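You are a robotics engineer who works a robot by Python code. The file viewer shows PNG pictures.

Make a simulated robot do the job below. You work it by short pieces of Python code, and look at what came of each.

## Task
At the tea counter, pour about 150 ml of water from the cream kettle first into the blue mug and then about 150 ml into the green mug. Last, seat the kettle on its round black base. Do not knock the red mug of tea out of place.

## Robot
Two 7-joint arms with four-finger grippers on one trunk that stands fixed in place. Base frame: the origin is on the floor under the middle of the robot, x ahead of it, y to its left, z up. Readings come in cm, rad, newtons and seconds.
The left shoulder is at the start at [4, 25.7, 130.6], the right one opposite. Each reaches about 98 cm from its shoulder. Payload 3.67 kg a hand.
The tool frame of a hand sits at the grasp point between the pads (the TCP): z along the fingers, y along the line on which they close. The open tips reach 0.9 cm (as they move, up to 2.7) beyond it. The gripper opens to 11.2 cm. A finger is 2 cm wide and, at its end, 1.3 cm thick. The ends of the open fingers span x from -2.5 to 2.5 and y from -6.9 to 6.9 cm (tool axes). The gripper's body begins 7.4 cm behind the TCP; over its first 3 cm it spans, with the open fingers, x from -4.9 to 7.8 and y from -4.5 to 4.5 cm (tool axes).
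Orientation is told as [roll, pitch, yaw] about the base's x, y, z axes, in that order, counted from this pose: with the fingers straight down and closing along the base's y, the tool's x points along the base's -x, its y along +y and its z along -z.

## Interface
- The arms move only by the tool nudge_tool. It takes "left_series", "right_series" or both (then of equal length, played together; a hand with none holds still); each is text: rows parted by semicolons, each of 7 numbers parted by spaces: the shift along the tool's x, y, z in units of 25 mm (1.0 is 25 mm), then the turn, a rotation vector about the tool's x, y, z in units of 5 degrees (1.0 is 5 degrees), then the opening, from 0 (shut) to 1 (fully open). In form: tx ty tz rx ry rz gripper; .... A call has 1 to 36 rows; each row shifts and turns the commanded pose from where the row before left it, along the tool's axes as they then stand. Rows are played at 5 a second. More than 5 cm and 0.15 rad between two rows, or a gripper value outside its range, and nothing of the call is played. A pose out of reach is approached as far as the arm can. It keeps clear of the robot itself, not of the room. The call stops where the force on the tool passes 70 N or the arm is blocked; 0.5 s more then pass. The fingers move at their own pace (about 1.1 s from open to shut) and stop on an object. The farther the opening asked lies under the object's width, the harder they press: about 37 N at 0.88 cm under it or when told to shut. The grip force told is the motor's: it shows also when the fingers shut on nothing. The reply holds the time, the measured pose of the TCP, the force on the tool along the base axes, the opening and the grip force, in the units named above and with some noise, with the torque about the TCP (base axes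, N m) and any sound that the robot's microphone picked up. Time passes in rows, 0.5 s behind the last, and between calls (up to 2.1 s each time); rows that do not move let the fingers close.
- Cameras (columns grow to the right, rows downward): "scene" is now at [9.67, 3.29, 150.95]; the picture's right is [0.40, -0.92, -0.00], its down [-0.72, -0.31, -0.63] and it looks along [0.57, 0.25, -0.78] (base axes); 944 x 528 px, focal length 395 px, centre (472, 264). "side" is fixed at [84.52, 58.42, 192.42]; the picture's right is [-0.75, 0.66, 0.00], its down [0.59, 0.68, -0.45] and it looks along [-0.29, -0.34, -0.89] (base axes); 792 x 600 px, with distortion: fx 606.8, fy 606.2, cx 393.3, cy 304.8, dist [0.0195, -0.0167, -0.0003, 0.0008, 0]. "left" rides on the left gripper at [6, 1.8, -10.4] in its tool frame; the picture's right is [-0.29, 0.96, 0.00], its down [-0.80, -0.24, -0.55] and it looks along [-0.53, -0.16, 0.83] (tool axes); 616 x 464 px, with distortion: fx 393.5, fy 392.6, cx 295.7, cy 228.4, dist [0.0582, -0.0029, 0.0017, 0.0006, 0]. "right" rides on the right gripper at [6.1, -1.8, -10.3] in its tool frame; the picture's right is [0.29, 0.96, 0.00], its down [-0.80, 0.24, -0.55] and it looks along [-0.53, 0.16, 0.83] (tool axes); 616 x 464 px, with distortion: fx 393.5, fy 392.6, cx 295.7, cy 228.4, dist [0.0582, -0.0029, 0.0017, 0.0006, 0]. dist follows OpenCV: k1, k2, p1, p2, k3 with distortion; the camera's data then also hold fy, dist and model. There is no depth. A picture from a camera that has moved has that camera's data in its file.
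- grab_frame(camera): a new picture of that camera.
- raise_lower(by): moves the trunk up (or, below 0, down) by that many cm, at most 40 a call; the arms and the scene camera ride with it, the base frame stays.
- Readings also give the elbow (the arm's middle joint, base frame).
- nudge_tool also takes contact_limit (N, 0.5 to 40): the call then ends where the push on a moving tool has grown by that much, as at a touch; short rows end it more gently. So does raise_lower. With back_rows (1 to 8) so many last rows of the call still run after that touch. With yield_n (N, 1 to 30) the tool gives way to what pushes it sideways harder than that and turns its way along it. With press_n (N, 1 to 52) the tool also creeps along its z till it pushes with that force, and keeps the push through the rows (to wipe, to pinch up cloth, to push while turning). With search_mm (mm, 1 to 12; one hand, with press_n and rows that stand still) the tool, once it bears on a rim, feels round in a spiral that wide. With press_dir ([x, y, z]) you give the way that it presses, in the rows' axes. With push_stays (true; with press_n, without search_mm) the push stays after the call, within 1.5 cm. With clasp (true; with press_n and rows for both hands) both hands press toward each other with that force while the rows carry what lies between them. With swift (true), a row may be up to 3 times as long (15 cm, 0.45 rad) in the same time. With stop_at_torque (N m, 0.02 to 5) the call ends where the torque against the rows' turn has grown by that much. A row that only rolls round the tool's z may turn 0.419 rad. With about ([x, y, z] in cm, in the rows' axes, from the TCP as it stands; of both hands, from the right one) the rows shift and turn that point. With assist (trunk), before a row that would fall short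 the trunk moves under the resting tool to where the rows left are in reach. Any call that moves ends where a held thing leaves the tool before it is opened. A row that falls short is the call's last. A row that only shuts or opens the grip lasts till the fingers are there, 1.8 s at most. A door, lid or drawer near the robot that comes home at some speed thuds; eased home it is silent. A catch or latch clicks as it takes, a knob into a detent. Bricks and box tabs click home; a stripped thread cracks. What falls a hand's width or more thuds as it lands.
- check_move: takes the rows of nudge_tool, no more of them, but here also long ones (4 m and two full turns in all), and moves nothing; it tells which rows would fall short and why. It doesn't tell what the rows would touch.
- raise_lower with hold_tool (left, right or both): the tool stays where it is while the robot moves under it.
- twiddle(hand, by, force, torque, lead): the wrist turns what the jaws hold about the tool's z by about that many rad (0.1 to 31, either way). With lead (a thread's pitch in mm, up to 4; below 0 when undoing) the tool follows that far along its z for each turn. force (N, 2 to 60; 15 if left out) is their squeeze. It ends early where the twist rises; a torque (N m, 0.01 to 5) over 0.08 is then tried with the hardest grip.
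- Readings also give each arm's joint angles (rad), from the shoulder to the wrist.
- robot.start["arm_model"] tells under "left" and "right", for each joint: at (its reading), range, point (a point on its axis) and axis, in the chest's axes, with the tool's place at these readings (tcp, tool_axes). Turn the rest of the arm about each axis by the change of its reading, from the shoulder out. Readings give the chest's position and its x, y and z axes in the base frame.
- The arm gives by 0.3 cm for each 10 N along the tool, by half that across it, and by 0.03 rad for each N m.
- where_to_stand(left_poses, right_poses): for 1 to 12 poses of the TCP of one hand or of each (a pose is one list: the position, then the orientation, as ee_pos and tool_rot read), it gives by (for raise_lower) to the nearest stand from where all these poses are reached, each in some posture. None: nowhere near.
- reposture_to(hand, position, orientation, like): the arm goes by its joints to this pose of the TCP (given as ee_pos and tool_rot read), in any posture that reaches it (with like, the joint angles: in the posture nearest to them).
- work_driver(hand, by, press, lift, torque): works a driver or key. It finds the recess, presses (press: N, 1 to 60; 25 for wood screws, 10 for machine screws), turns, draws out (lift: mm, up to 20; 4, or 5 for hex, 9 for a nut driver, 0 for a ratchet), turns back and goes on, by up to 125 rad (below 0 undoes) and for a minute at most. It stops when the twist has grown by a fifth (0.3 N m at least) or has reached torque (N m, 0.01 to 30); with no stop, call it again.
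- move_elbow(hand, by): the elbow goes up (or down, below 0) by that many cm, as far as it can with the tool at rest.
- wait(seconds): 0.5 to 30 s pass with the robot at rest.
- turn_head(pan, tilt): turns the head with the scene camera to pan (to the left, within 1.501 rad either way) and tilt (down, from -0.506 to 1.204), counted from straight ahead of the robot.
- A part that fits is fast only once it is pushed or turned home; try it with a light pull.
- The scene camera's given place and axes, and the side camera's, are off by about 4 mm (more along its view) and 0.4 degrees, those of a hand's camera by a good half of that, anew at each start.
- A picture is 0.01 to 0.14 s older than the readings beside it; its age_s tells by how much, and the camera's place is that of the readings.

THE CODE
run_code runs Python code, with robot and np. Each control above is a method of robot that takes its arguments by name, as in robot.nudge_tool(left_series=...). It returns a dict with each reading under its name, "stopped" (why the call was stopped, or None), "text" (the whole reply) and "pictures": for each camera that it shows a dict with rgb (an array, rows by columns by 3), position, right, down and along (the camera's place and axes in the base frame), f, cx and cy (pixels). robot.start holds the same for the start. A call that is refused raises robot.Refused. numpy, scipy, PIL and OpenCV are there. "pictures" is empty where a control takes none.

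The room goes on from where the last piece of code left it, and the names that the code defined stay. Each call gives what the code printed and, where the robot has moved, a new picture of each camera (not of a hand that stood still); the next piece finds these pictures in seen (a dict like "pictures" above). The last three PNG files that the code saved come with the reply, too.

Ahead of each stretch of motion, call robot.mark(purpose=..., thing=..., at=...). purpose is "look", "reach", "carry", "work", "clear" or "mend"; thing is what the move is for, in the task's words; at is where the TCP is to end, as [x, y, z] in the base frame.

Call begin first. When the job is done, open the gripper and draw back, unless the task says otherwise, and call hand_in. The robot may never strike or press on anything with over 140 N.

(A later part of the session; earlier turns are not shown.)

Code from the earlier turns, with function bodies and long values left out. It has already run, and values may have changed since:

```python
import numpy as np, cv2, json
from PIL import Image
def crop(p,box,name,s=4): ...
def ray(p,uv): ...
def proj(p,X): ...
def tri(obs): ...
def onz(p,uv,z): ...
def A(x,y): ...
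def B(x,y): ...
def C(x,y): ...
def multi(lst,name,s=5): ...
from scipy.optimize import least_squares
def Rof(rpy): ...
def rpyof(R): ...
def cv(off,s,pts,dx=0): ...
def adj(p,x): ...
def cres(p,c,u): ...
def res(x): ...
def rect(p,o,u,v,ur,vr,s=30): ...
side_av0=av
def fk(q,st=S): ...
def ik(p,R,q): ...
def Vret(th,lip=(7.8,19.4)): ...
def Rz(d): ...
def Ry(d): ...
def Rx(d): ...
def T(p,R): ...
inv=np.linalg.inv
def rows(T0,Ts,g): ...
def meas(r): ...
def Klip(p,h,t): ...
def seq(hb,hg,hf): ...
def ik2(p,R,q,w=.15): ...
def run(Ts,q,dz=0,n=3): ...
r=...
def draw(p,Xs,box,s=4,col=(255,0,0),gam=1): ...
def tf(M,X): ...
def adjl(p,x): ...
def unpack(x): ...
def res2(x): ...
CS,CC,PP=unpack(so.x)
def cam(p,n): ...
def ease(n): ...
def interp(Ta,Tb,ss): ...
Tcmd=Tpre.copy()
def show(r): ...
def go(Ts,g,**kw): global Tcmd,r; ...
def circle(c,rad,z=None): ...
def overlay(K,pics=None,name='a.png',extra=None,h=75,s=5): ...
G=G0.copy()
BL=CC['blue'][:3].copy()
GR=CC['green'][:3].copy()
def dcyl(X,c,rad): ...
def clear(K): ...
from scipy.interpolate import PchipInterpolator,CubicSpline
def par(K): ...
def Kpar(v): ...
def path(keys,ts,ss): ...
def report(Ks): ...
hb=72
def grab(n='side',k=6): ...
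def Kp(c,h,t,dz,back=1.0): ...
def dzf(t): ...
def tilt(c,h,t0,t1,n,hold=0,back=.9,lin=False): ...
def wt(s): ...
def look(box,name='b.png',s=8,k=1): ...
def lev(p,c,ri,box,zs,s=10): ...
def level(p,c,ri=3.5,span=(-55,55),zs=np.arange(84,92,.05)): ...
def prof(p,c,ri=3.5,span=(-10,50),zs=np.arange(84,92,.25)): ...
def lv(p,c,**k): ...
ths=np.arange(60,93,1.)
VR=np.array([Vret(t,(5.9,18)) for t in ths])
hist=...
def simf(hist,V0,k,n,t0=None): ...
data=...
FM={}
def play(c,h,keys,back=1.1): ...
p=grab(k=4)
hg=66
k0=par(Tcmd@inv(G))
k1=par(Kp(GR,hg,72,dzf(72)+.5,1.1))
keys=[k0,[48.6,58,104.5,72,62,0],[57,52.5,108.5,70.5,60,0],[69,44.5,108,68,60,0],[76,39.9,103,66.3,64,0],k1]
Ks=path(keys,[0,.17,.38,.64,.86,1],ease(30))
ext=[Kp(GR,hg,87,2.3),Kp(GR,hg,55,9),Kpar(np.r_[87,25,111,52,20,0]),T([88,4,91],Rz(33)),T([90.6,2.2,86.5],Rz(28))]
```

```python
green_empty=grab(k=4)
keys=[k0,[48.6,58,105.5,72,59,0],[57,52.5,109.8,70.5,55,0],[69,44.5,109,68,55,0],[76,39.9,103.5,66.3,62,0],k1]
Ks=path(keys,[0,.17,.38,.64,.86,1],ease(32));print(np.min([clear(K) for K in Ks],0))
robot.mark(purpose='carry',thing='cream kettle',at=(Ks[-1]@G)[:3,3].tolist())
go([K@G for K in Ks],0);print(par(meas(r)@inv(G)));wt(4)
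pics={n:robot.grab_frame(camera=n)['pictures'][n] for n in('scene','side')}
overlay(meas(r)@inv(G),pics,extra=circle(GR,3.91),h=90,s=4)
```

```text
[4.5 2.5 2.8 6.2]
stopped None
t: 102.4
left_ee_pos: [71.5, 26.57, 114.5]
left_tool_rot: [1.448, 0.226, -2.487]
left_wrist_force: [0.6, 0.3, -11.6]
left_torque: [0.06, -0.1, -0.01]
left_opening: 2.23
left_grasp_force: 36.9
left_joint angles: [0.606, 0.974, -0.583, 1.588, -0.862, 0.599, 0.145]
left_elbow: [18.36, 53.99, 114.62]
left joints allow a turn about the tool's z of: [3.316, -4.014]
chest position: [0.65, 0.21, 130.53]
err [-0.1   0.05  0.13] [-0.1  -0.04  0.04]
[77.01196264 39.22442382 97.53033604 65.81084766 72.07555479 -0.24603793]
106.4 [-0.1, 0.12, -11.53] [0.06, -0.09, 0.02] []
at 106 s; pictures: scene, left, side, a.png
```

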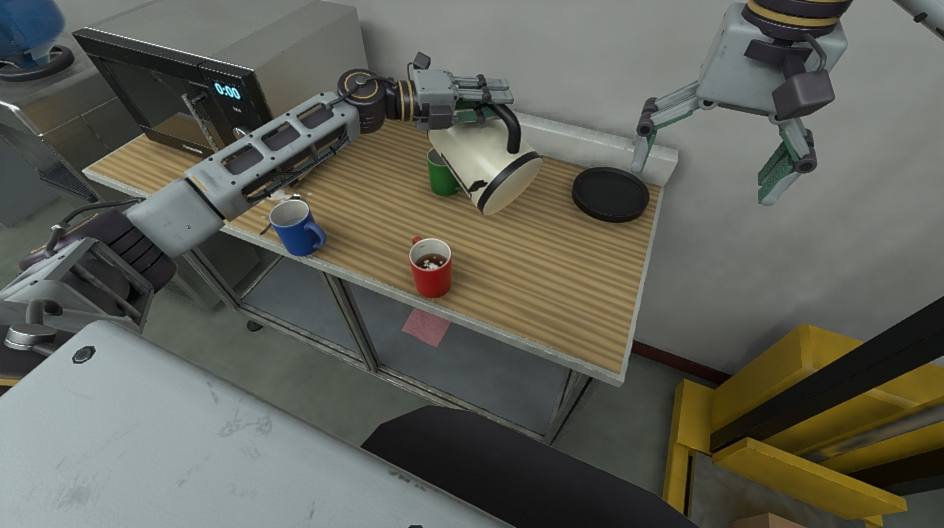

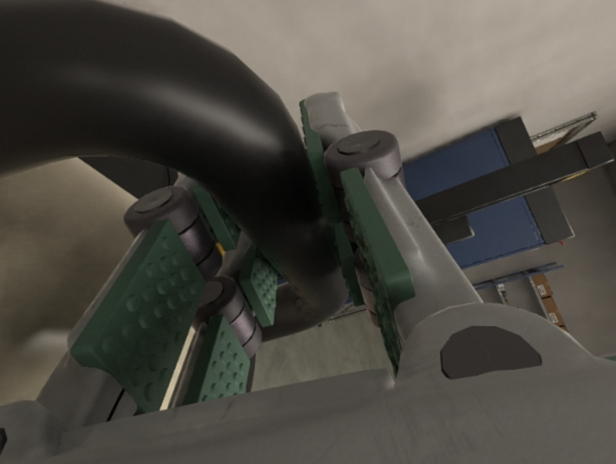

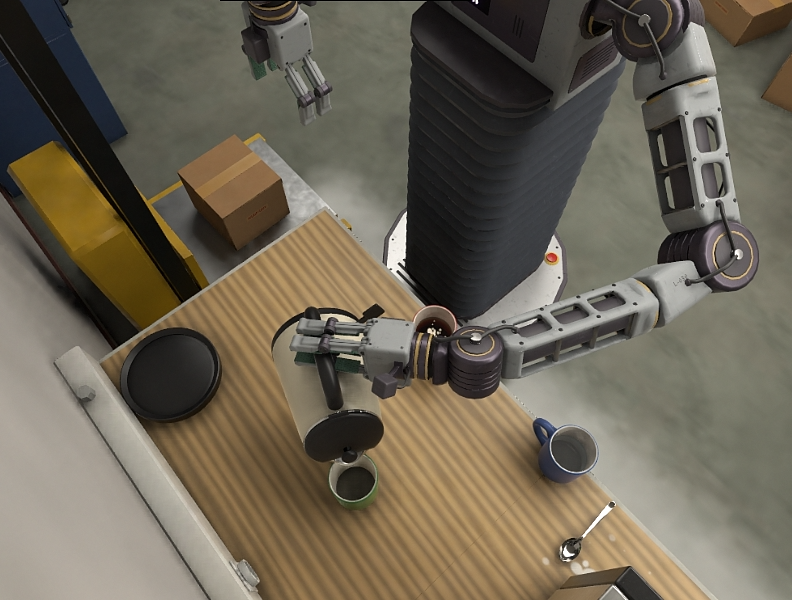

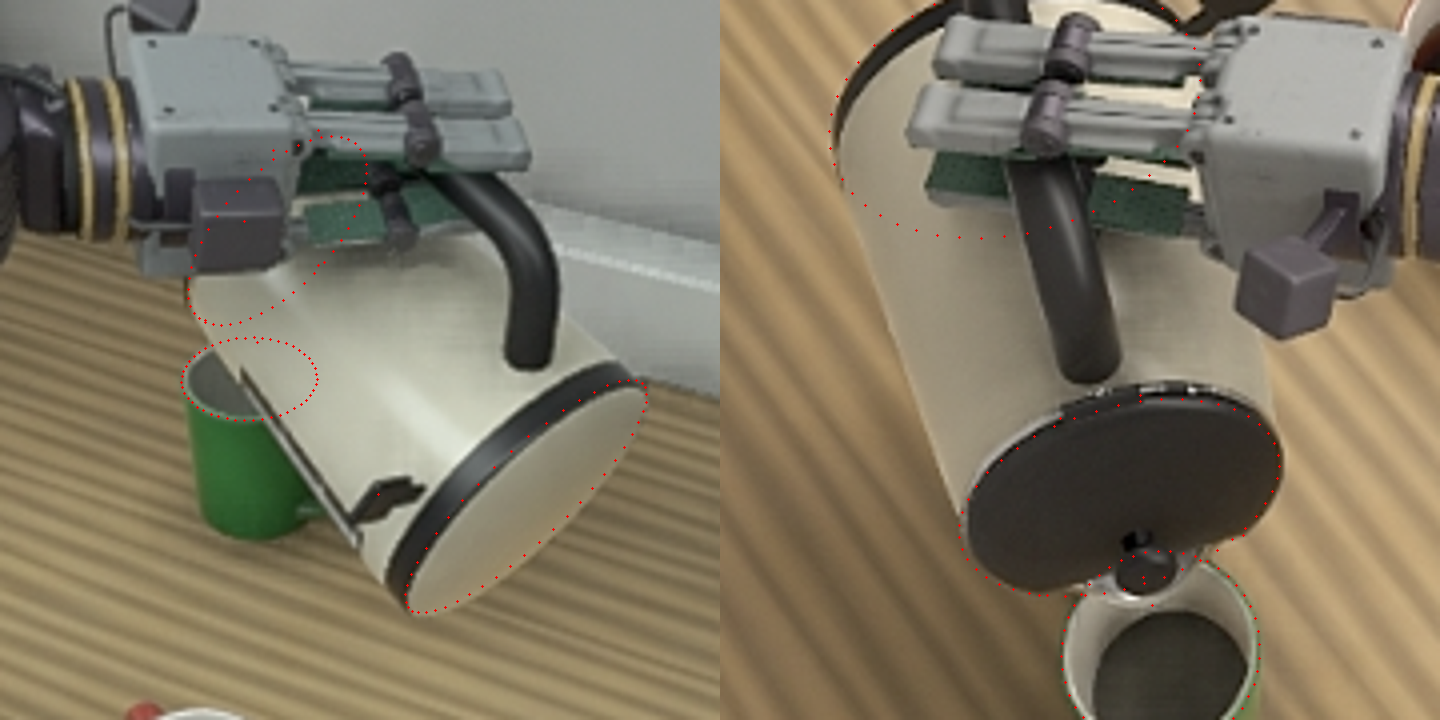

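```python
kk=[(0,72),(.2,72.6),(1.4,80),(2,81),(6.6,84.4),(7,84.5)]
for n,xx in FM.items():
    ts,o=simf(kk+[(20,84.5)],xx[0]-151,xx[1],n);print(n,[(t,round(np.interp(t,ts,o))) for t in(3,5,7,9,11,13,15,19)])
gb=(318,440,393,515)
print(level(green_empty,GR,ri=3.35,span=(-90,90),zs=np.arange(82,92,.05)))
robot.mark(purpose='work',thing='pour water into the green mug',at=(Kp(GR,hg,84.5,2.3,1.1)@G)[:3,3].tolist())
def dzf(t):return float(np.interp(t,[52,58,64,72,80],[8,5.5,4,2.96,2.3]))
play(GR,hg,kk);p=grab(k=1);Image.fromarray(lev(p,GR,3.4,gb,[85.5,89.6])).save('a.png')
wt(3);p=grab(k=1);Image.fromarray(lev(p,GR,3.4,gb,[85.5,89.6])).save('b.png')
```

```text
1.5 [(3, 23), (5, 59), (7, 96), (9, 120), (11, 133), (13, 141), (15, 146), (19, 152)]
2.5 [(3, 24), (5, 62), (7, 100), (9, 122), (11, 134), (13, 141), (15, 146), (19, 153)]
(85.71, 0.35)
stopped None
t: 114.3
left_ee_pos: [73.31, 30.2, 116.46]
left_tool_rot: [1.551, 0.037, -2.475]
left_wrist_force: [-0.9, 0.8, -11.3]
left_torque: [0.29, -0.18, -0.02]
left_opening: 2.23
left_grasp_force: 36.9
left_joint angles: [0.616, 0.925, -0.51, 1.459, -0.721, 0.712, 0.182]
left_elbow: [19.47, 52.77, 114.08]
left joints allow a turn about the tool's z of: [3.316, -3.665]
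chest position: [0.66, 0.22, 130.53]
err [0.08 0.03 0.16] [ 0.06 -0.17 -0.02]
kettle [77.26 39.25 96.94 64.6  84.38 -1.38]
117.6 [-0.09, -0.02, -10.55] [0.3, -0.2, -0.02] []
at 118 s; pictures: scene, left, side, a.png, b.png
```

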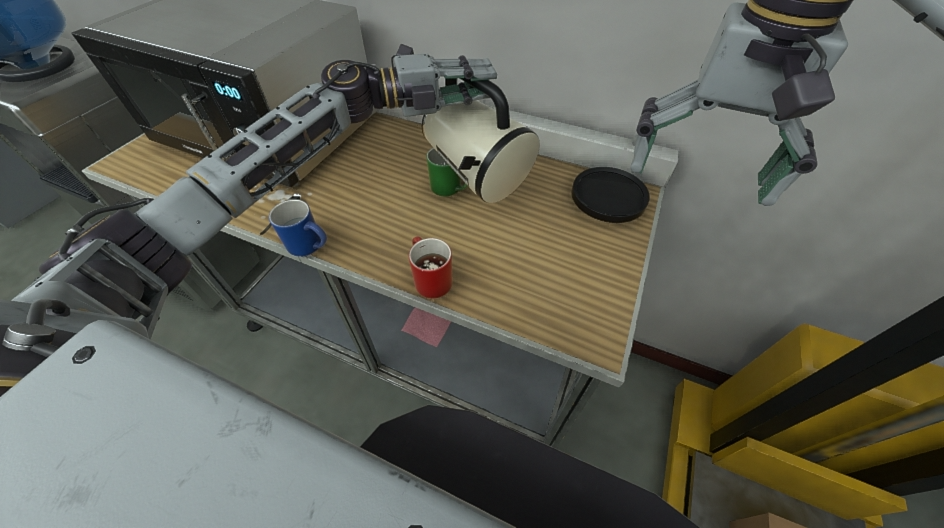

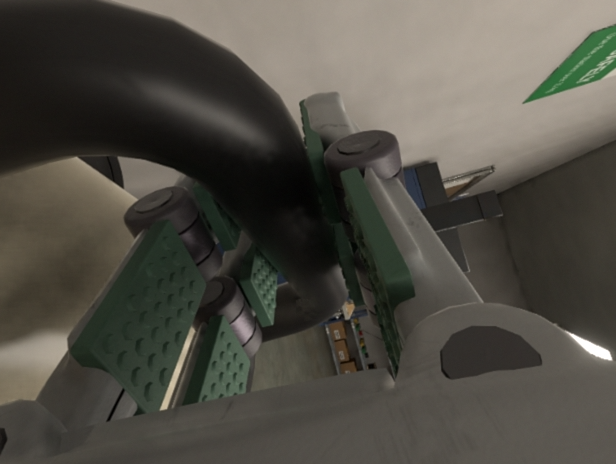

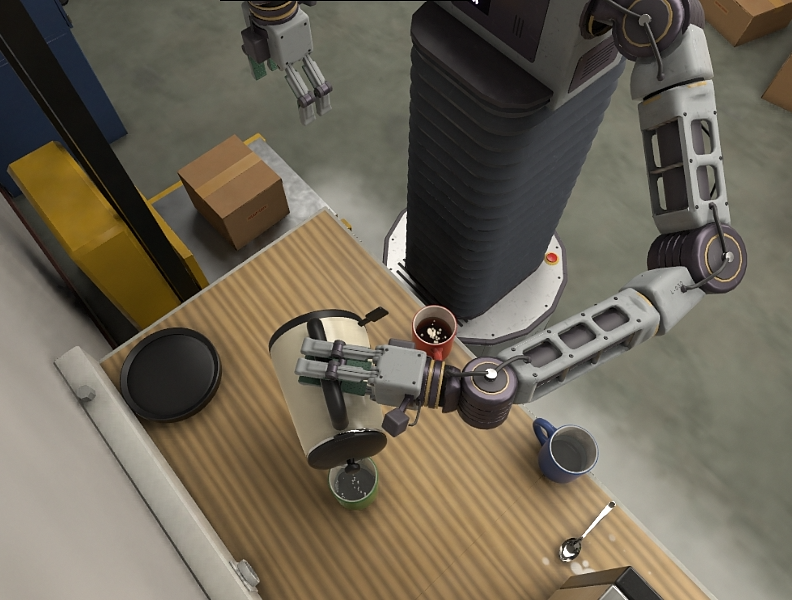

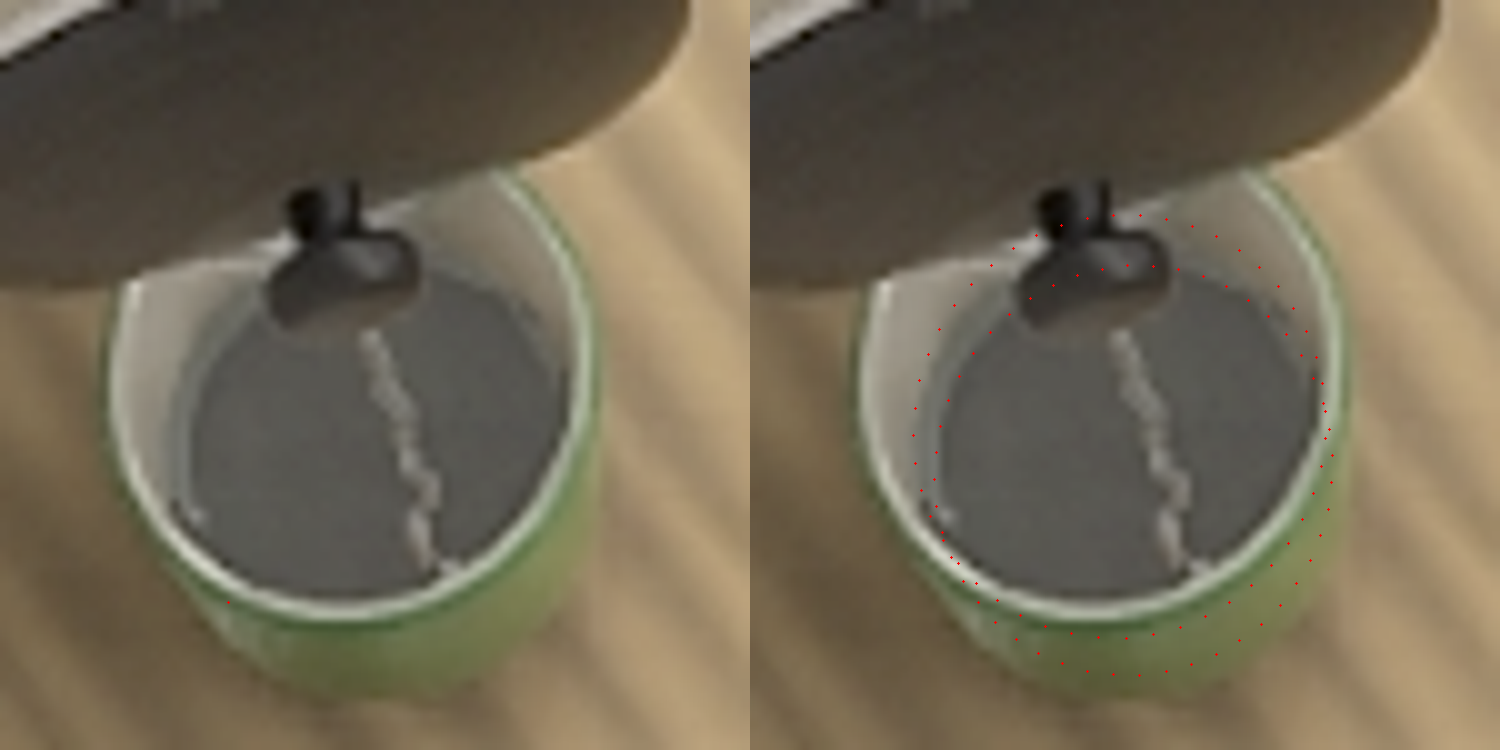

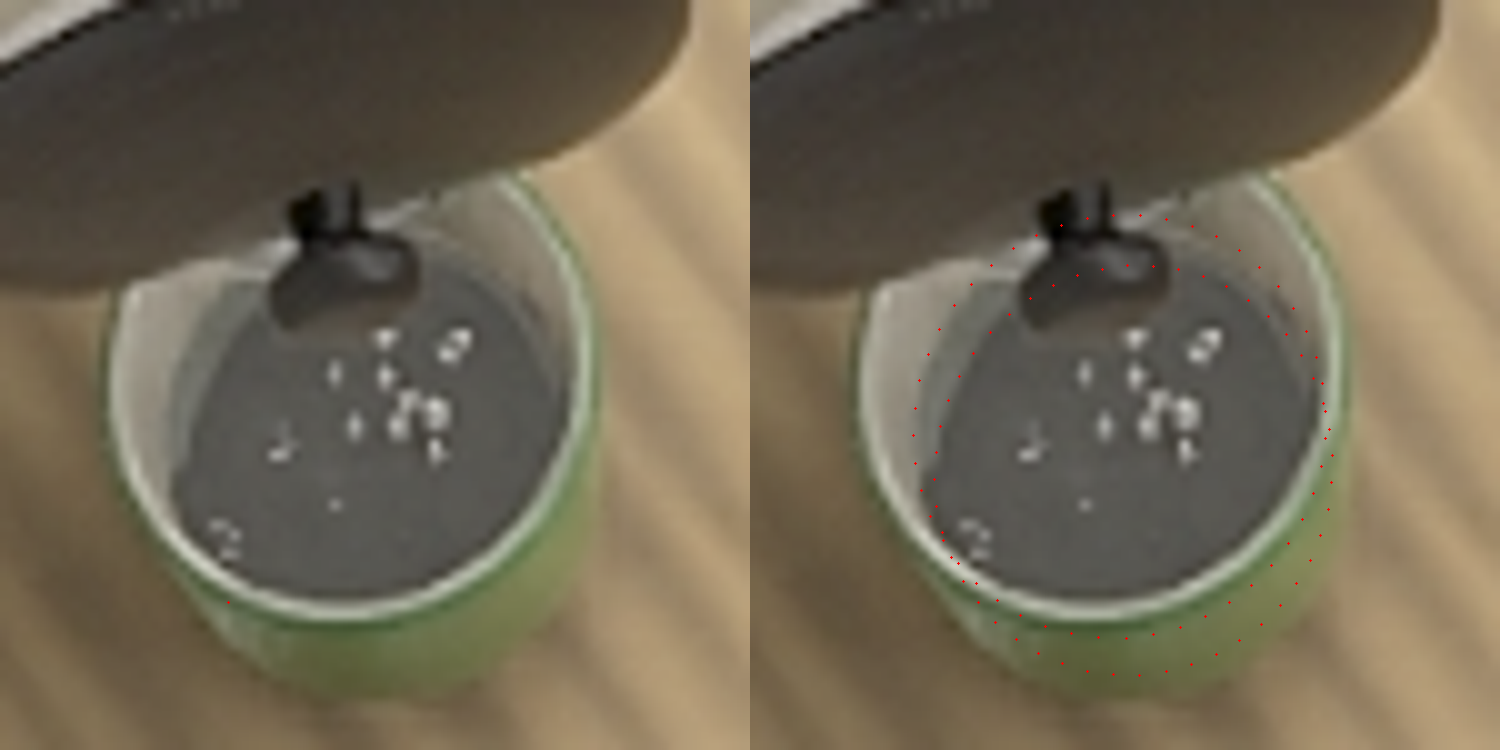

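```python
play(GR,hg,[(0,84.5),(.4,84.8)]);wt(3);p=grab(k=1);Image.fromarray(lev(p,GR,3.4,gb,[85.5,89.6])).save('b.png')
```

```text
stopped None
t: 120.7
left_ee_pos: [73.26, 30.23, 116.41]
left_tool_rot: [1.553, 0.031, -2.477]
left_wrist_force: [-1.3, -0.7, -10.7]
left_torque: [0.31, -0.17, 0.04]
left_opening: 2.23
left_grasp_force: 36.2
left_joint angles: [0.614, 0.923, -0.506, 1.456, -0.716, 0.716, 0.178]
left_elbow: [19.03, 52.74, 113.83]
left joints allow a turn about the tool's z of: [3.316, -3.491]
chest position: [0.66, 0.22, 130.53]
err [-0.01 -0.03  0.06] [ 0.03 -0.1  -0.14]
kettle [77.16 39.16 96.83 65.03 84.74 -0.83]
123.7 [-0.09, -0.07, -10.33] [0.33, -0.21, 0.0] []
at 124 s; pictures: scene, side, b.png
```

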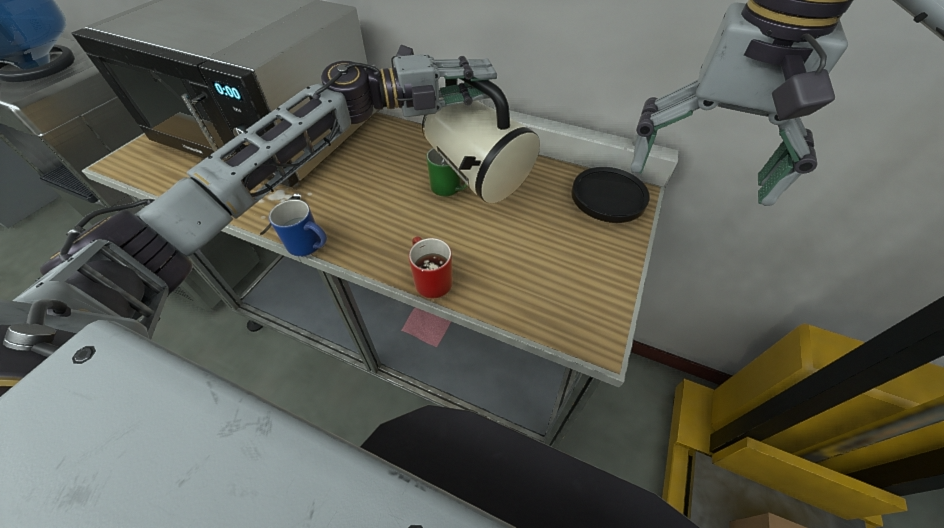

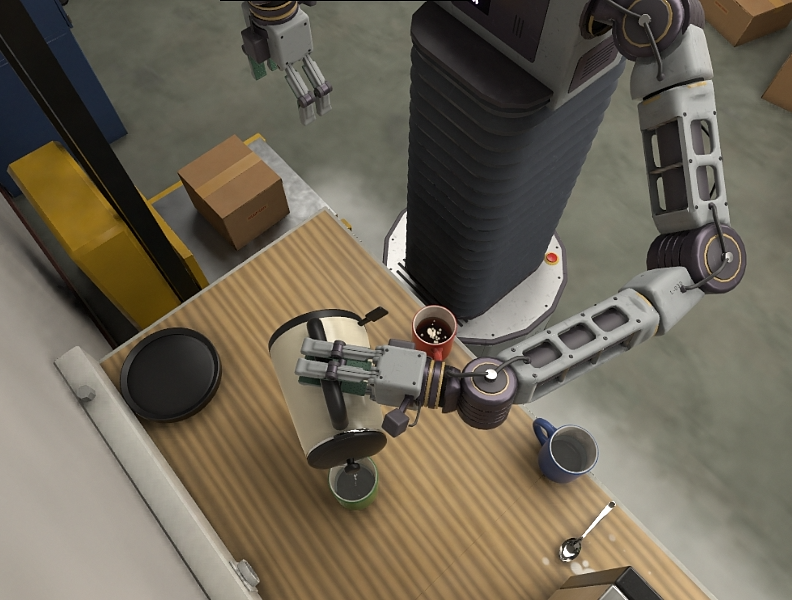

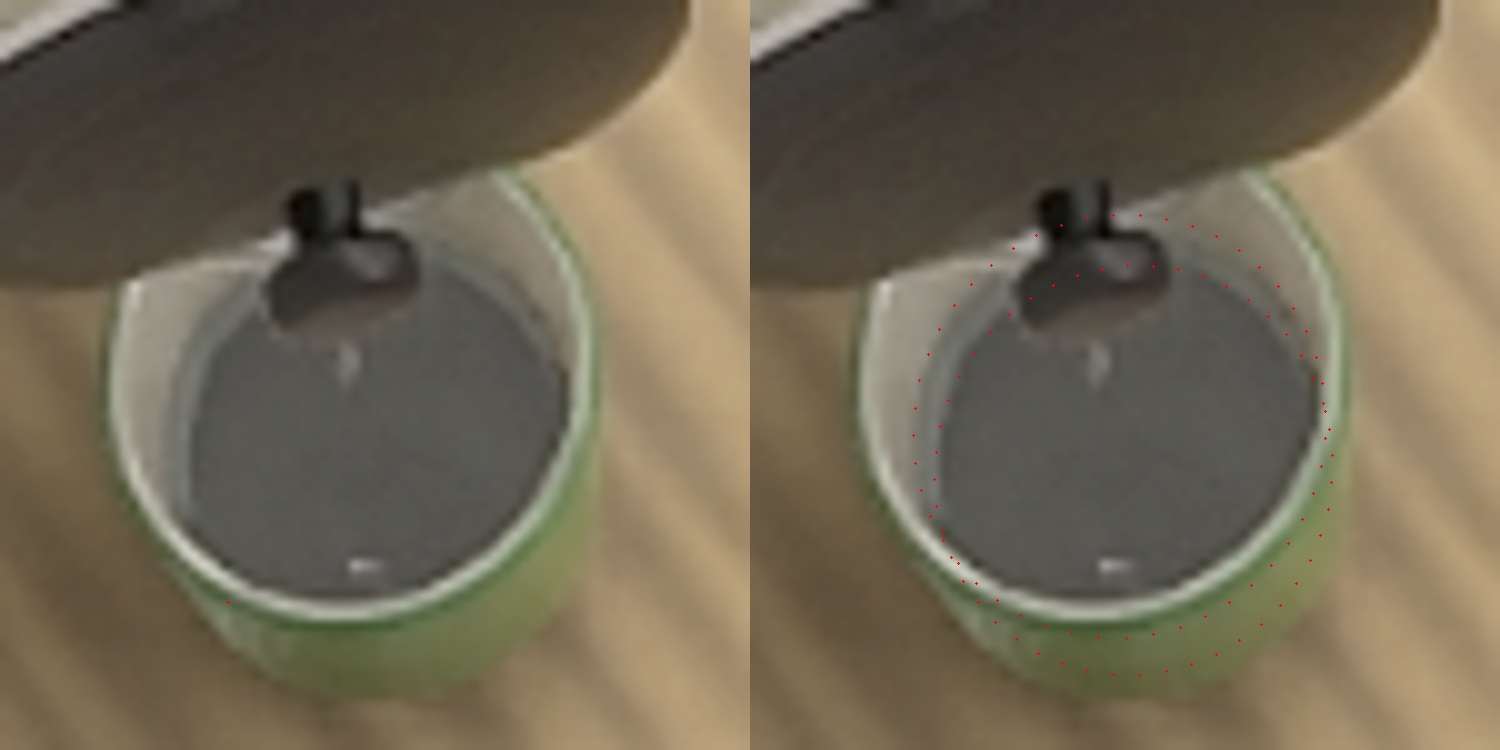

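```python
w=wt(3);ml=(11.63+w['left_mean force'][2])/9.81*1000;print(ml)
if ml<138:
    play(GR,hg,[(0,84.8),(.4,85.4),(2,85.4),(2.4,84),(3.6,72.6),(3.8,72)])
else:
    play(GR,hg,[(0,84.8),(.4,83.5),(1.6,72.6),(1.8,72)])
wt(5);p=grab(k=4);green_full=p;Image.fromarray(lev(p,GR,3.4,gb,[85.5,89.6])).save('b.png');print(lv(p,GR,ri=3.4,span=(-70,-30)),lv(p,GR,ri=3.4,span=(30,70)))
```

```text
128.9 [-0.08, 0.18, -10.42] [0.29, -0.15, 0.02] []
123.34352701325187
stopped None
t: 133.3
left_ee_pos: [71.55, 26.42, 114.37]
left_tool_rot: [1.448, 0.224, -2.489]
left_wrist_force: [-0.6, -0.2, -11.2]
left_torque: [0.06, -0.08, 0.01]
left_opening: 2.23
left_grasp_force: 37.8
left_joint angles: [0.611, 0.972, -0.586, 1.583, -0.859, 0.606, 0.145]
left_elbow: [18.65, 53.75, 114.81]
left joints allow a turn about the tool's z of: [3.316, -4.014]
chest position: [0.64, 0.2, 130.53]
err [-0.05 -0.1  -0.  ] [-0.17  0.05 -0.07]
kettle [77.06 39.04 97.38 65.87 72.18 -0.07]
138.3 [0.03, 0.0, -10.49] [0.1, -0.06, 0.01] []
89.95 88.43
at 138 s; pictures: scene, left, side, b.png
```

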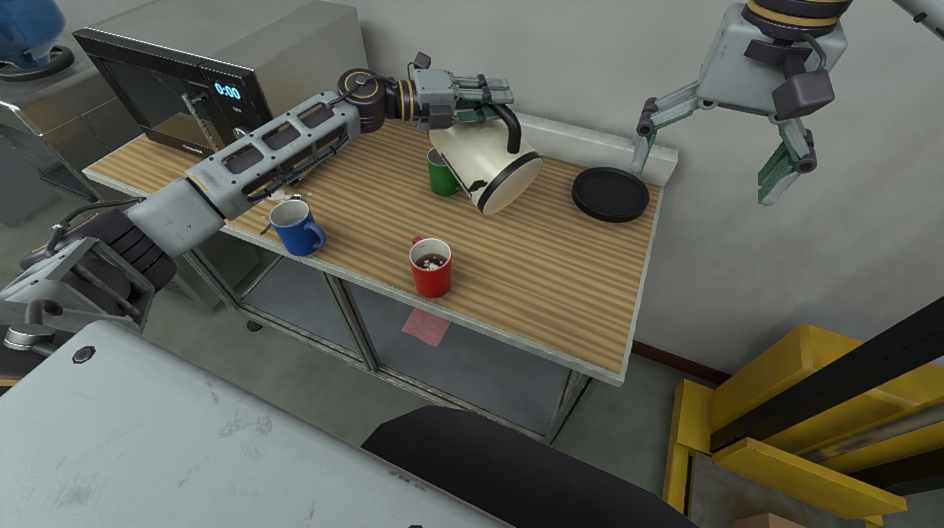

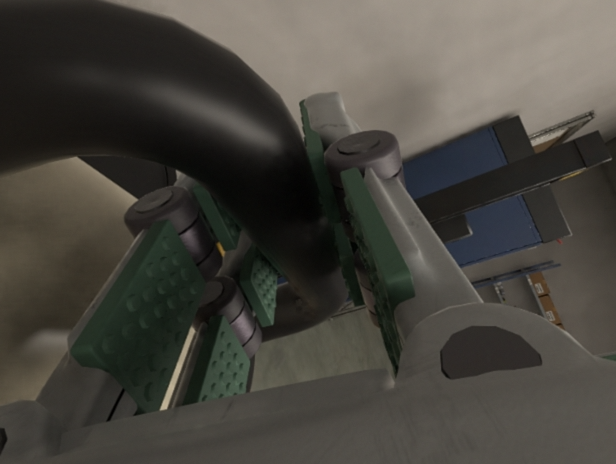

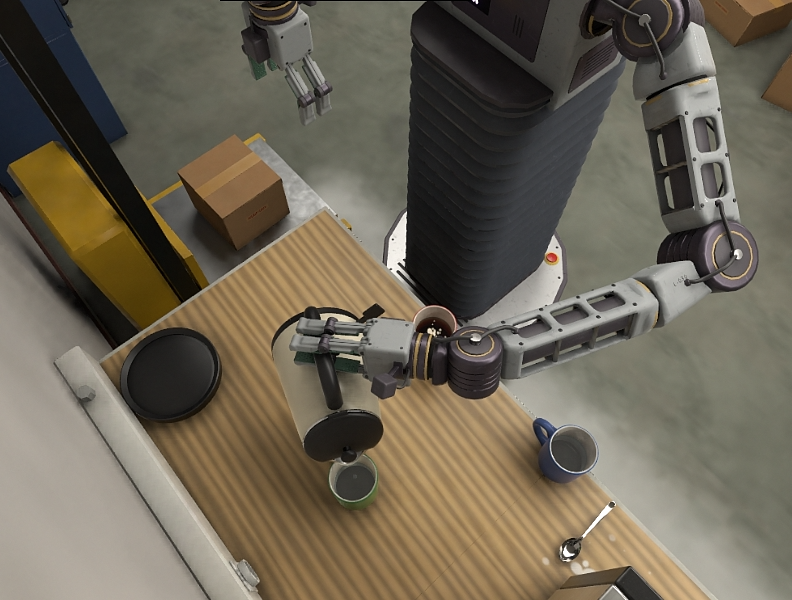

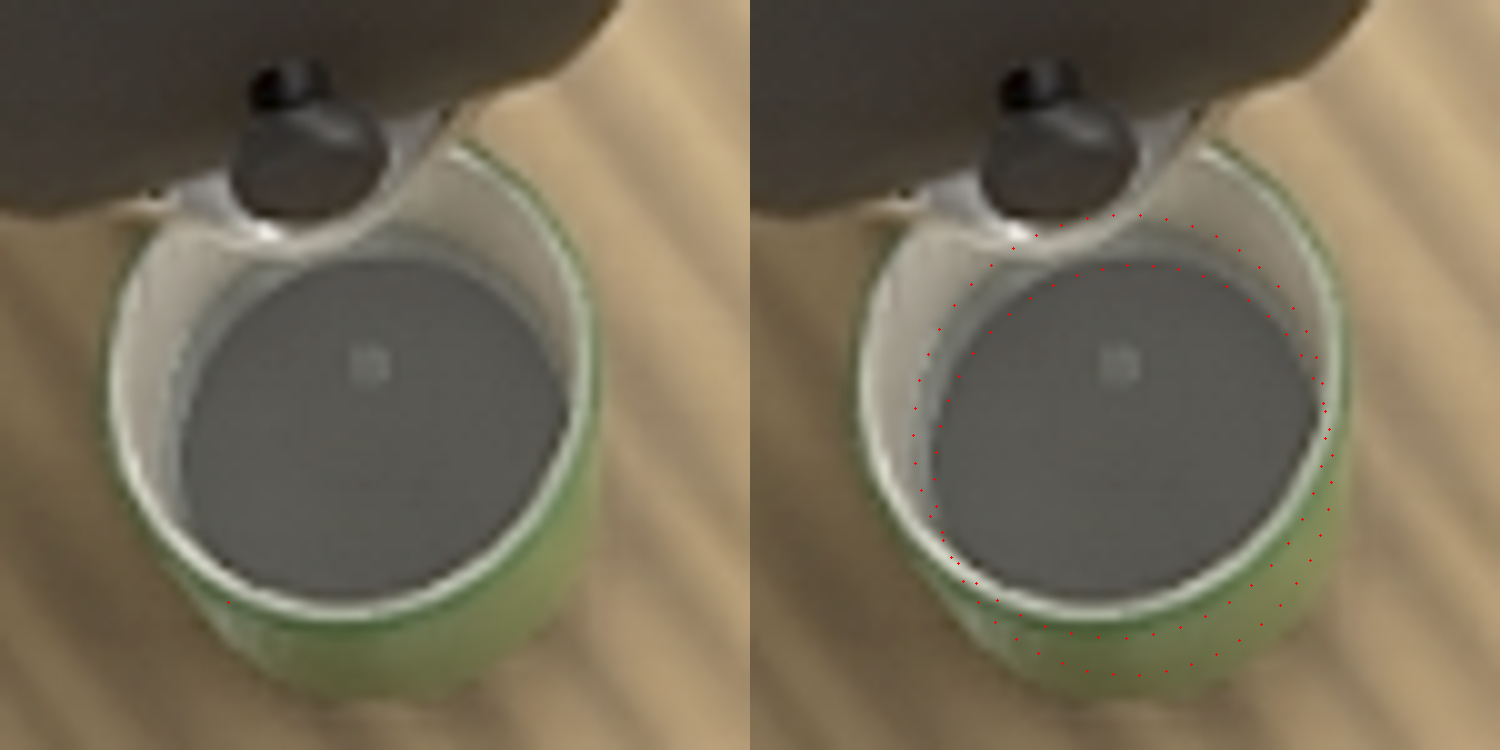

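```python
for i in range(2):
    w=wt(6);print(w['right_mean force'])
p=grab(k=12);green_full=p
def polar(p,c,z,rs=np.arange(2.2,5.2,.02),aa=np.radians(np.arange(-180,180,1.))):
    d=c[:2]-p['position'][:2];a0=np.arctan2(d[1],d[0])
    A_,R_=np.meshgrid(aa+a0,rs);X=np.stack([c[0]+R_*np.cos(A_),c[1]+R_*np.sin(A_),np.full(A_.shape,z)],-1)
    u=proj(p,X.reshape(-1,3)).reshape(*A_.shape,2).astype(np.float32)
    return cv2.remap(p['rgb'].astype(np.float32),u[...,0],u[...,1],cv2.INTER_CUBIC)
ims=[]
for c,pe in((GR,green_empty),(BL,side_av0)):
    pe=dict(p,rgb=pe['rgb'])
    row=[]
    for q in(pe,p):
        im=polar(q,c,89.6);im=np.clip(255*(np.clip(im,0,255)/190)**.8,0,255).astype(np.uint8);im=cv2.resize(im,None,fx=2,fy=3,interpolation=cv2.INTER_CUBIC)
        im[int((3.45-2.2)/.02*3)+1,::8]=(255,0,0);row.append(im)
    ims.append(np.hstack(row))
Image.fromarray(np.vstack(ims)).save('a.png')
```

```text
144.3 [0.08, -0.1, -10.28] [0.07, -0.07, 0.01] []
[0.06, -0.03, -0.05]
150.3 [0.05, 0.12, -10.46] [0.08, -0.09, 0.01] []
[-0.05, 0.02, -0.01]
at 150 s; pictures: scene, side, a.png
```

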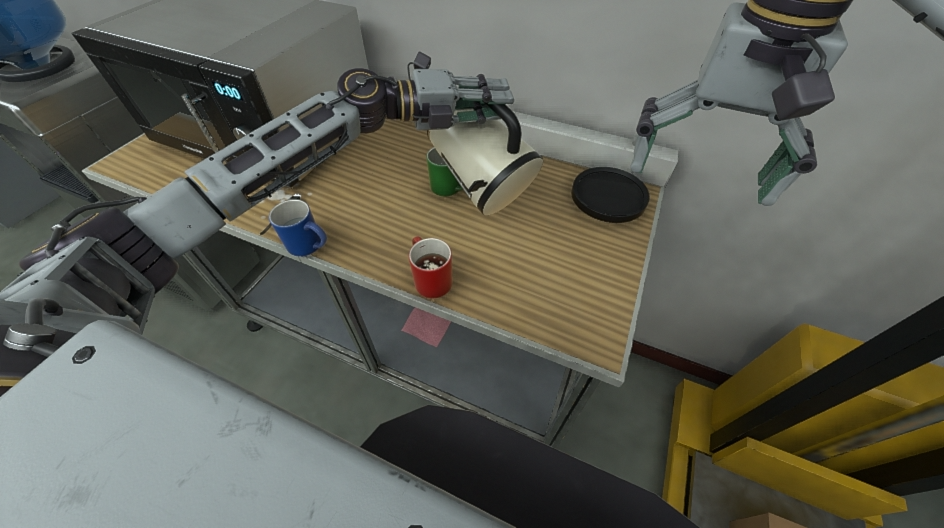

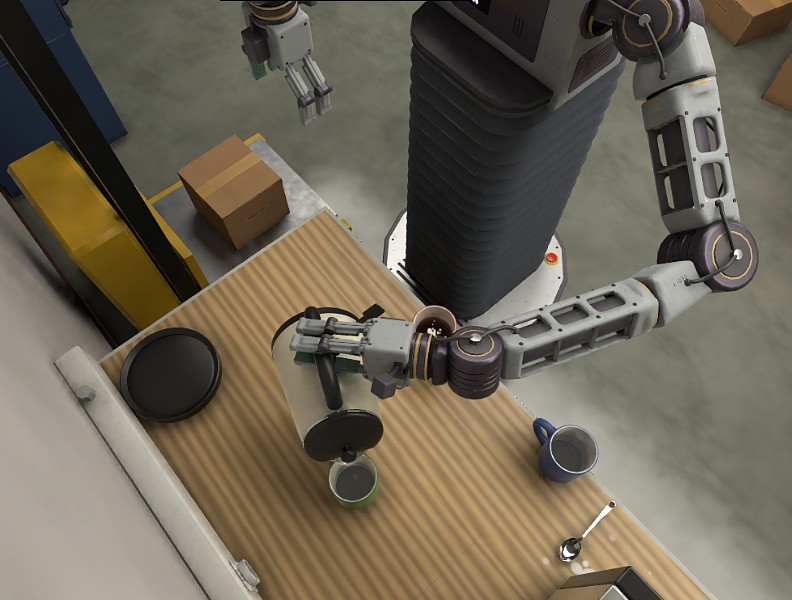

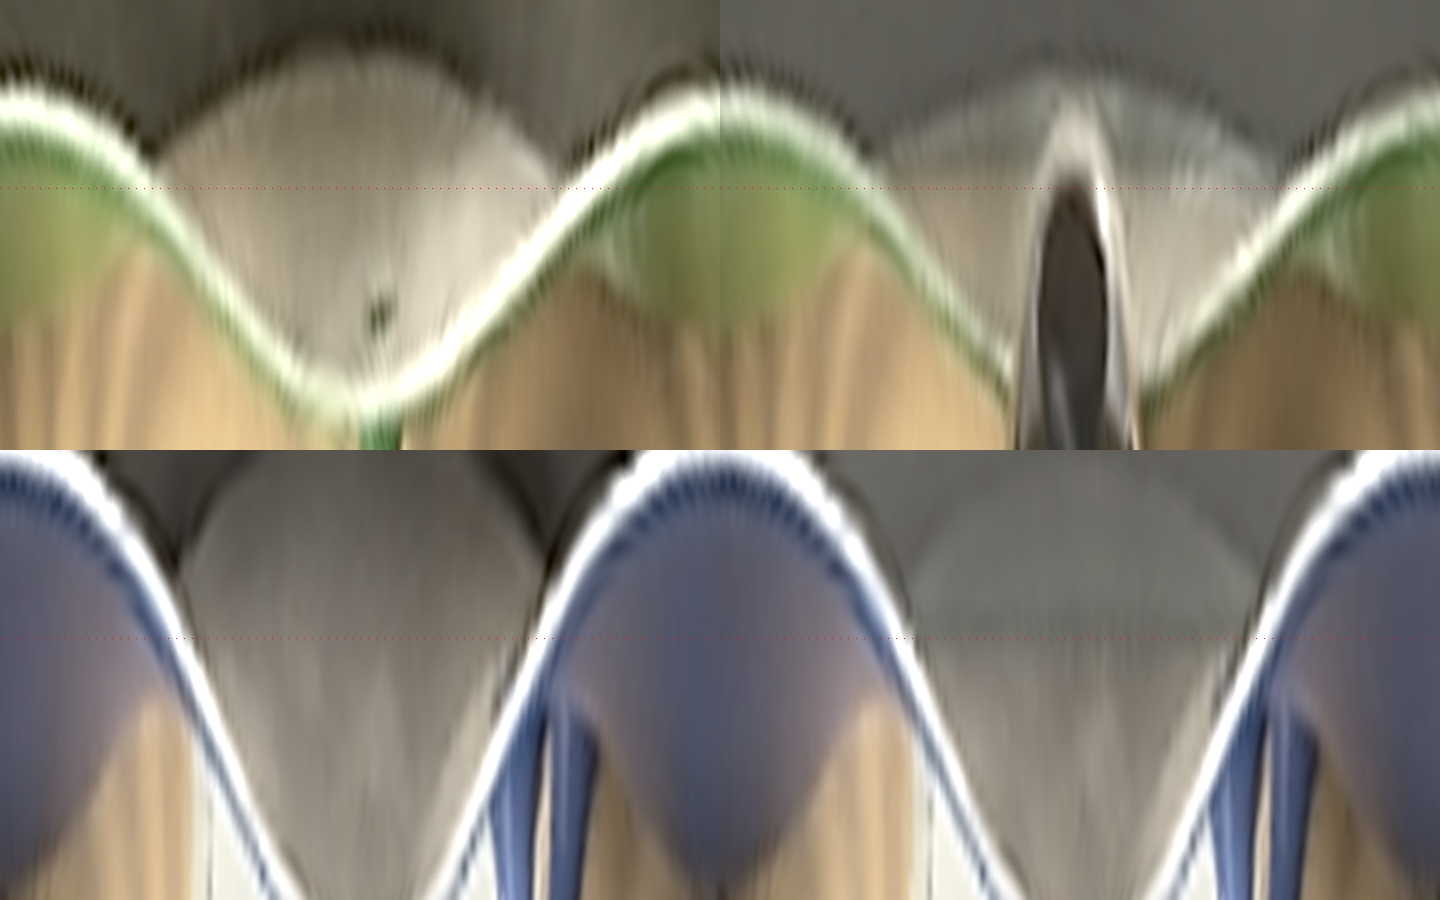

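```python
from scipy.ndimage import gaussian_filter
rs=np.arange(2.2,5.2,.02);aa=np.arange(-180,180,1.)
def fitc(angs,rr):
    a=np.radians(angs);Am=np.c_[np.ones(len(a)),np.cos(a),np.sin(a)]
    return least_squares(lambda x:Am@x-rr,[3.5,0,0],loss='soft_l1',f_scale=.03).x.round(3)
def water_edge(p,c,sel):
    im=gaussian_filter(polar(p,c,89.6),(1,4,0));ch=(im[...,0]-im[...,1])/im[...,1];o=[]
    for a in sel:
        v=ch[:,int(a+180)];lo=v[(rs>2.8)&(rs<3.1)].mean();hi=v[(rs>3.72)&(rs<3.85)].mean();m=(rs>3.1)&(rs<3.72)
        o.append(3.72-.02*np.clip((v[m]-lo)/(hi-lo),0,1).sum())
    return np.array(o)
sel=np.r_[-60:-34:2,36:62:2]
for nm,c in(('g',GR),('b',BL)):
    pe=dict(p,rgb=side_av0['rgb'])
    im=polar(pe,c,94.5)[...,0];m=(rs>3.3)&(rs<4.1);s2=np.r_[-180:-60:3,60:180:3]
    print(nm,'rim white',fitc(s2,rs[m][im[m][:,(s2+180).astype(int)].argmax(0)]))
    im=np.gradient(gaussian_filter(polar(pe,c,85.55)[...,1],2),axis=0);m=(rs>3.)&(rs<3.65);s2=np.r_[-75:76:3]
    print(' floor',fitc(s2,rs[m][im[m][:,(s2+180).astype(int)].argmax(0)]))
    e=water_edge(p,c,sel);print(' water',e[:13].mean().round(3),e[13:].mean().round(3))
H=hist[:-1]+[(84.35,68),(85.55,78.3),(85.95,79.85),(87.95,79.85),(88.35,78.3),(89.3,72)]+[(107.05+t,min(a,84.4)) for t,a in kk]+[(120,84.4),(120.4,84.75),(129.25,84.75),(129.65,85.35),(131.25,85.35),(131.65,84),(133,72),(152,72)]
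D2=data+[(92,142,7),(94,152,6),(104,160,8),(116.1,260,9),(122.2,282,9),(127.4,273,9),(136,266,7),(141,287,7),(147,269,7)]
ths=np.arange(60,97,1.)
for lr in(5.9,6.4,6.9,7.4,7.9):
    VR=np.array([Vret(t,(lr,19)) for t in ths])
    def f(x):
        ts,o=simf(H,x[0],x[1],1.5);return [(np.interp(t,ts,o)-v)/s for t,v,s in D2]
    s=least_squares(f,[VR[13],25]);o=simf(H,*s.x,1.5);V1=s.x[0]-o[1][-1]
    print(lr,s.x.round(),round(2*s.cost,1),'blue',np.interp(100,*o).round(),'tot',o[1][-1].round(),[(th,simf([(0,72),(1.4,th-1.5),(1.8,th),(4.8,th),(5.2,th-1.5),(6.4,72)],V1,s.x[1],1.5)[1][-1].round()) for th in(86,86.5,87,87.5,88)])
```

```text
g rim white [ 3.689 -0.018  0.032]
 floor [3.386 0.038 0.047]
 water 3.356 3.465
b rim white [ 3.692 -0.092  0.002]
 floor [ 3.404 -0.014 -0.014]
 water 3.506 3.561
5.9 [513.  63.] 297.0 blue 148.0 tot 327.0 [(86, np.float64(18.0)), (86.5, np.float64(28.0)), (87, np.float64(38.0)), (87.5, np.float64(49.0)), (88, np.float64(60.0))]
6.4 [434.  61.] 144.8 blue 149.0 tot 310.0 [(86, np.float64(15.0)), (86.5, np.float64(23.0)), (87, np.float64(32.0)), (87.5, np.float64(40.0)), (88, np.float64(49.0))]
6.9 [368.  51.] 44.6 blue 148.0 tot 291.0 [(86, np.float64(11.0)), (86.5, np.float64(17.0)), (87, np.float64(23.0)), (87.5, np.float64(29.0)), (88, np.float64(34.0))]
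7.4 [318.  31.] 37.4 blue 149.0 tot 272.0 [(86, np.float64(8.0)), (86.5, np.float64(10.0)), (87, np.float64(13.0)), (87.5, np.float64(16.0)), (88, np.float64(18.0))]
7.9 [286.  15.] 138.7 blue 152.0 tot 252.0 [(86, np.float64(6.0)), (86.5, np.float64(7.0)), (87, np.float64(8.0)), (87.5, np.float64(8.0)), (88, np.float64(9.0))]
at 150 s; pictures: none, as the robot has not moved
```

```python
play(GR,hg,[(0,72),(.2,72.7),(1.6,85.5),(2.2,87.2)]);wt(3)
p=grab(k=3);e=water_edge(p,GR,sel);print(e[:13].mean(),e[13:].mean());Image.fromarray(lev(p,GR,3.45,gb,[89.6])).save('b.png')
```

```text
stopped None
t: 152.8
left_ee_pos: [73.5, 30.81, 116.61]
left_tool_rot: [1.571, -0.001, -2.473]
left_wrist_force: [0.1, 0.0, -10.4]
left_torque: [0.35, -0.2, -0.01]
left_opening: 2.23
left_grasp_force: 36.6
left_joint angles: [0.618, 0.916, -0.499, 1.433, -0.693, 0.73, 0.187]
left_elbow: [19.52, 52.55, 113.78]
left joints allow a turn about the tool's z of: [3.316, -3.491]
chest position: [0.66, 0.22, 130.54]
err [-0.1  -0.21 -0.13] [ 0.27 -0.27  0.08]
kettle [77.09 39.09 96.68 63.65 86.84 -2.44]
155.9 [-0.05, 0.08, -10.27] [0.31, -0.19, 0.0] []
3.6484103 3.6599925
at 156 s; pictures: scene, left, side, b.png
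```

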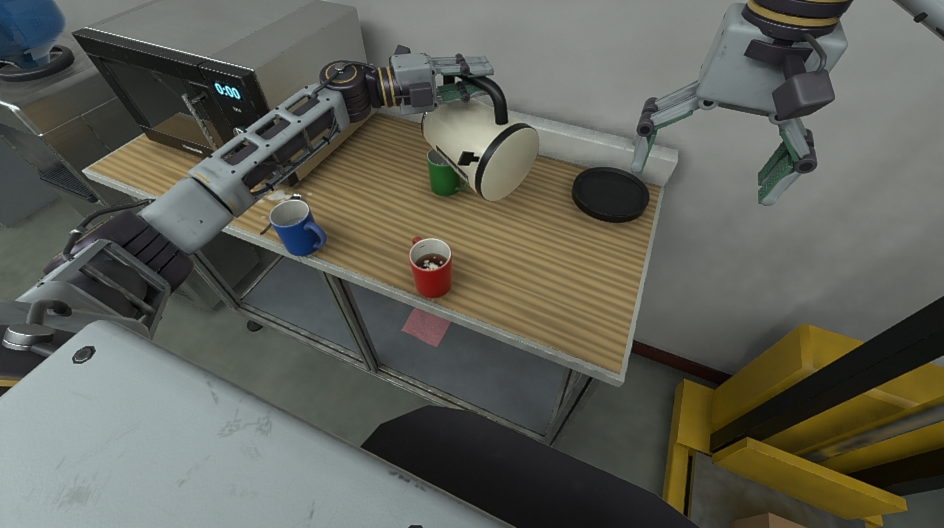

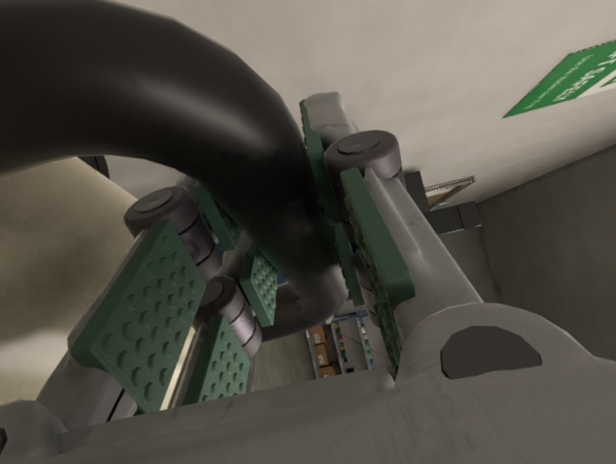

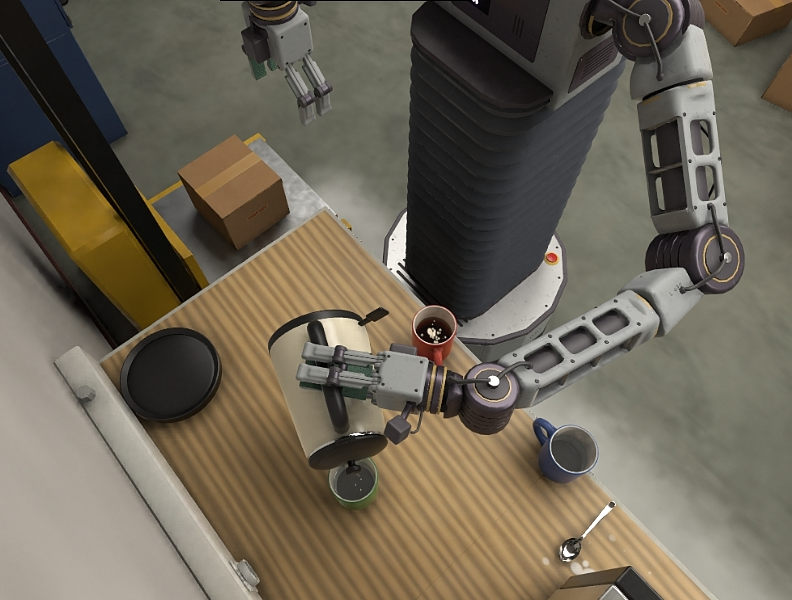

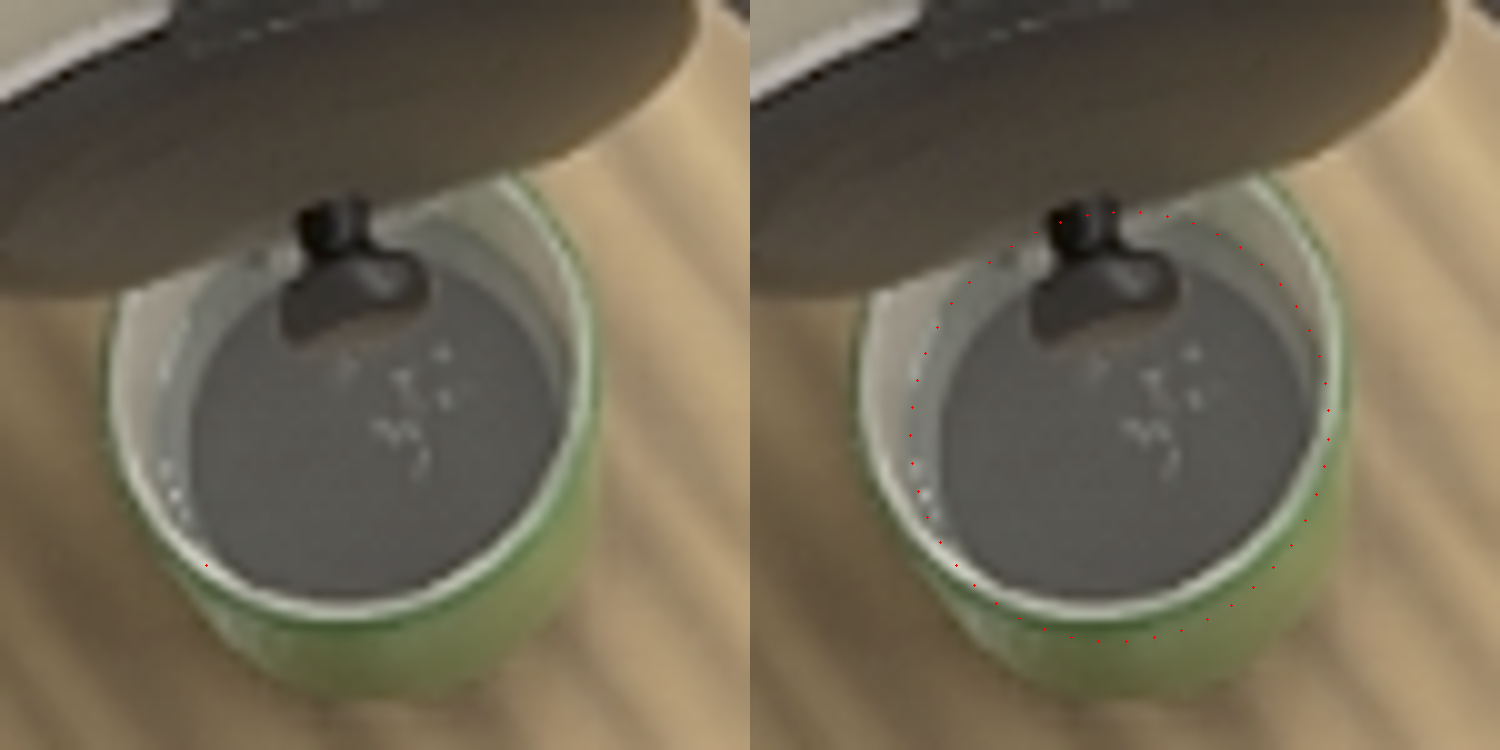

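```python
play(GR,hg,[(0,87.2),(.4,85.5),(1.8,72.6),(2,72)]);wt(8)
p=grab(k=6);e=water_edge(p,GR,sel);print(e[:13].mean(),e[13:].mean());e=water_edge(p,BL,sel);print(e[:13].mean(),e[13:].mean())
Image.fromarray(lev(p,GR,3.45,gb,[89.6])).save('b.png')
BS=CC['base'][:3].copy();ps=grab('scene',4)
ex=np.vstack([circle(BS,8.85),circle(BS,7.9,86.5)])
Image.fromarray(np.hstack([draw(p,ex,(45,315,235,435),5,gam=.6),draw(ps,ex,(560,130,690,235),5,gam=.6)])).save('a.png')
```

```text
stopped None
t: 160.7
left_ee_pos: [71.59, 26.39, 114.33]
left_tool_rot: [1.446, 0.226, -2.486]
left_wrist_force: [0.4, -0.4, -9.2]
left_torque: [0.08, -0.05, 0.01]
left_opening: 2.23
left_grasp_force: 36.5
left_joint angles: [0.611, 0.974, -0.59, 1.588, -0.86, 0.597, 0.145]
left_elbow: [18.19, 53.62, 114.53]
left joints allow a turn about the tool's z of: [3.316, -4.014]
chest position: [0.63, 0.2, 130.53]
err [-0.01 -0.13 -0.04] [-0.01  0.03  0.13]
kettle [77.06 39.08 97.37 66.2  72.02  0.07]
168.7 [-0.01, -0.06, -10.13] [0.05, -0.06, -0.02] []
3.5300727 3.6438246
3.5069757 3.5600183
Traceback (most recent call last):
  File "code42", line 7, in <module>
    Image.fromarray(np.hstack([draw(p,ex,(45,315,235,435),5,gam=.6),draw(ps,ex,(560,130,690,235),5,gam=.6)])).save('a.png')
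                    ~~~~~~~~~^^^^^^^^^^^^^^^^^^^^^^^^^^^^^^^^^^^^^^^^^^^^^^^^^^^^^^^^^^^^^^^^^^^^^^^^^^^^^^^
ValueError: all the input array dimensions except for the concatenation axis must match exactly, but along dimension 0, the array at index 0 has size 600 and the array at index 1 has size 525
at 169 s; pictures: scene, left, side, b.png
```

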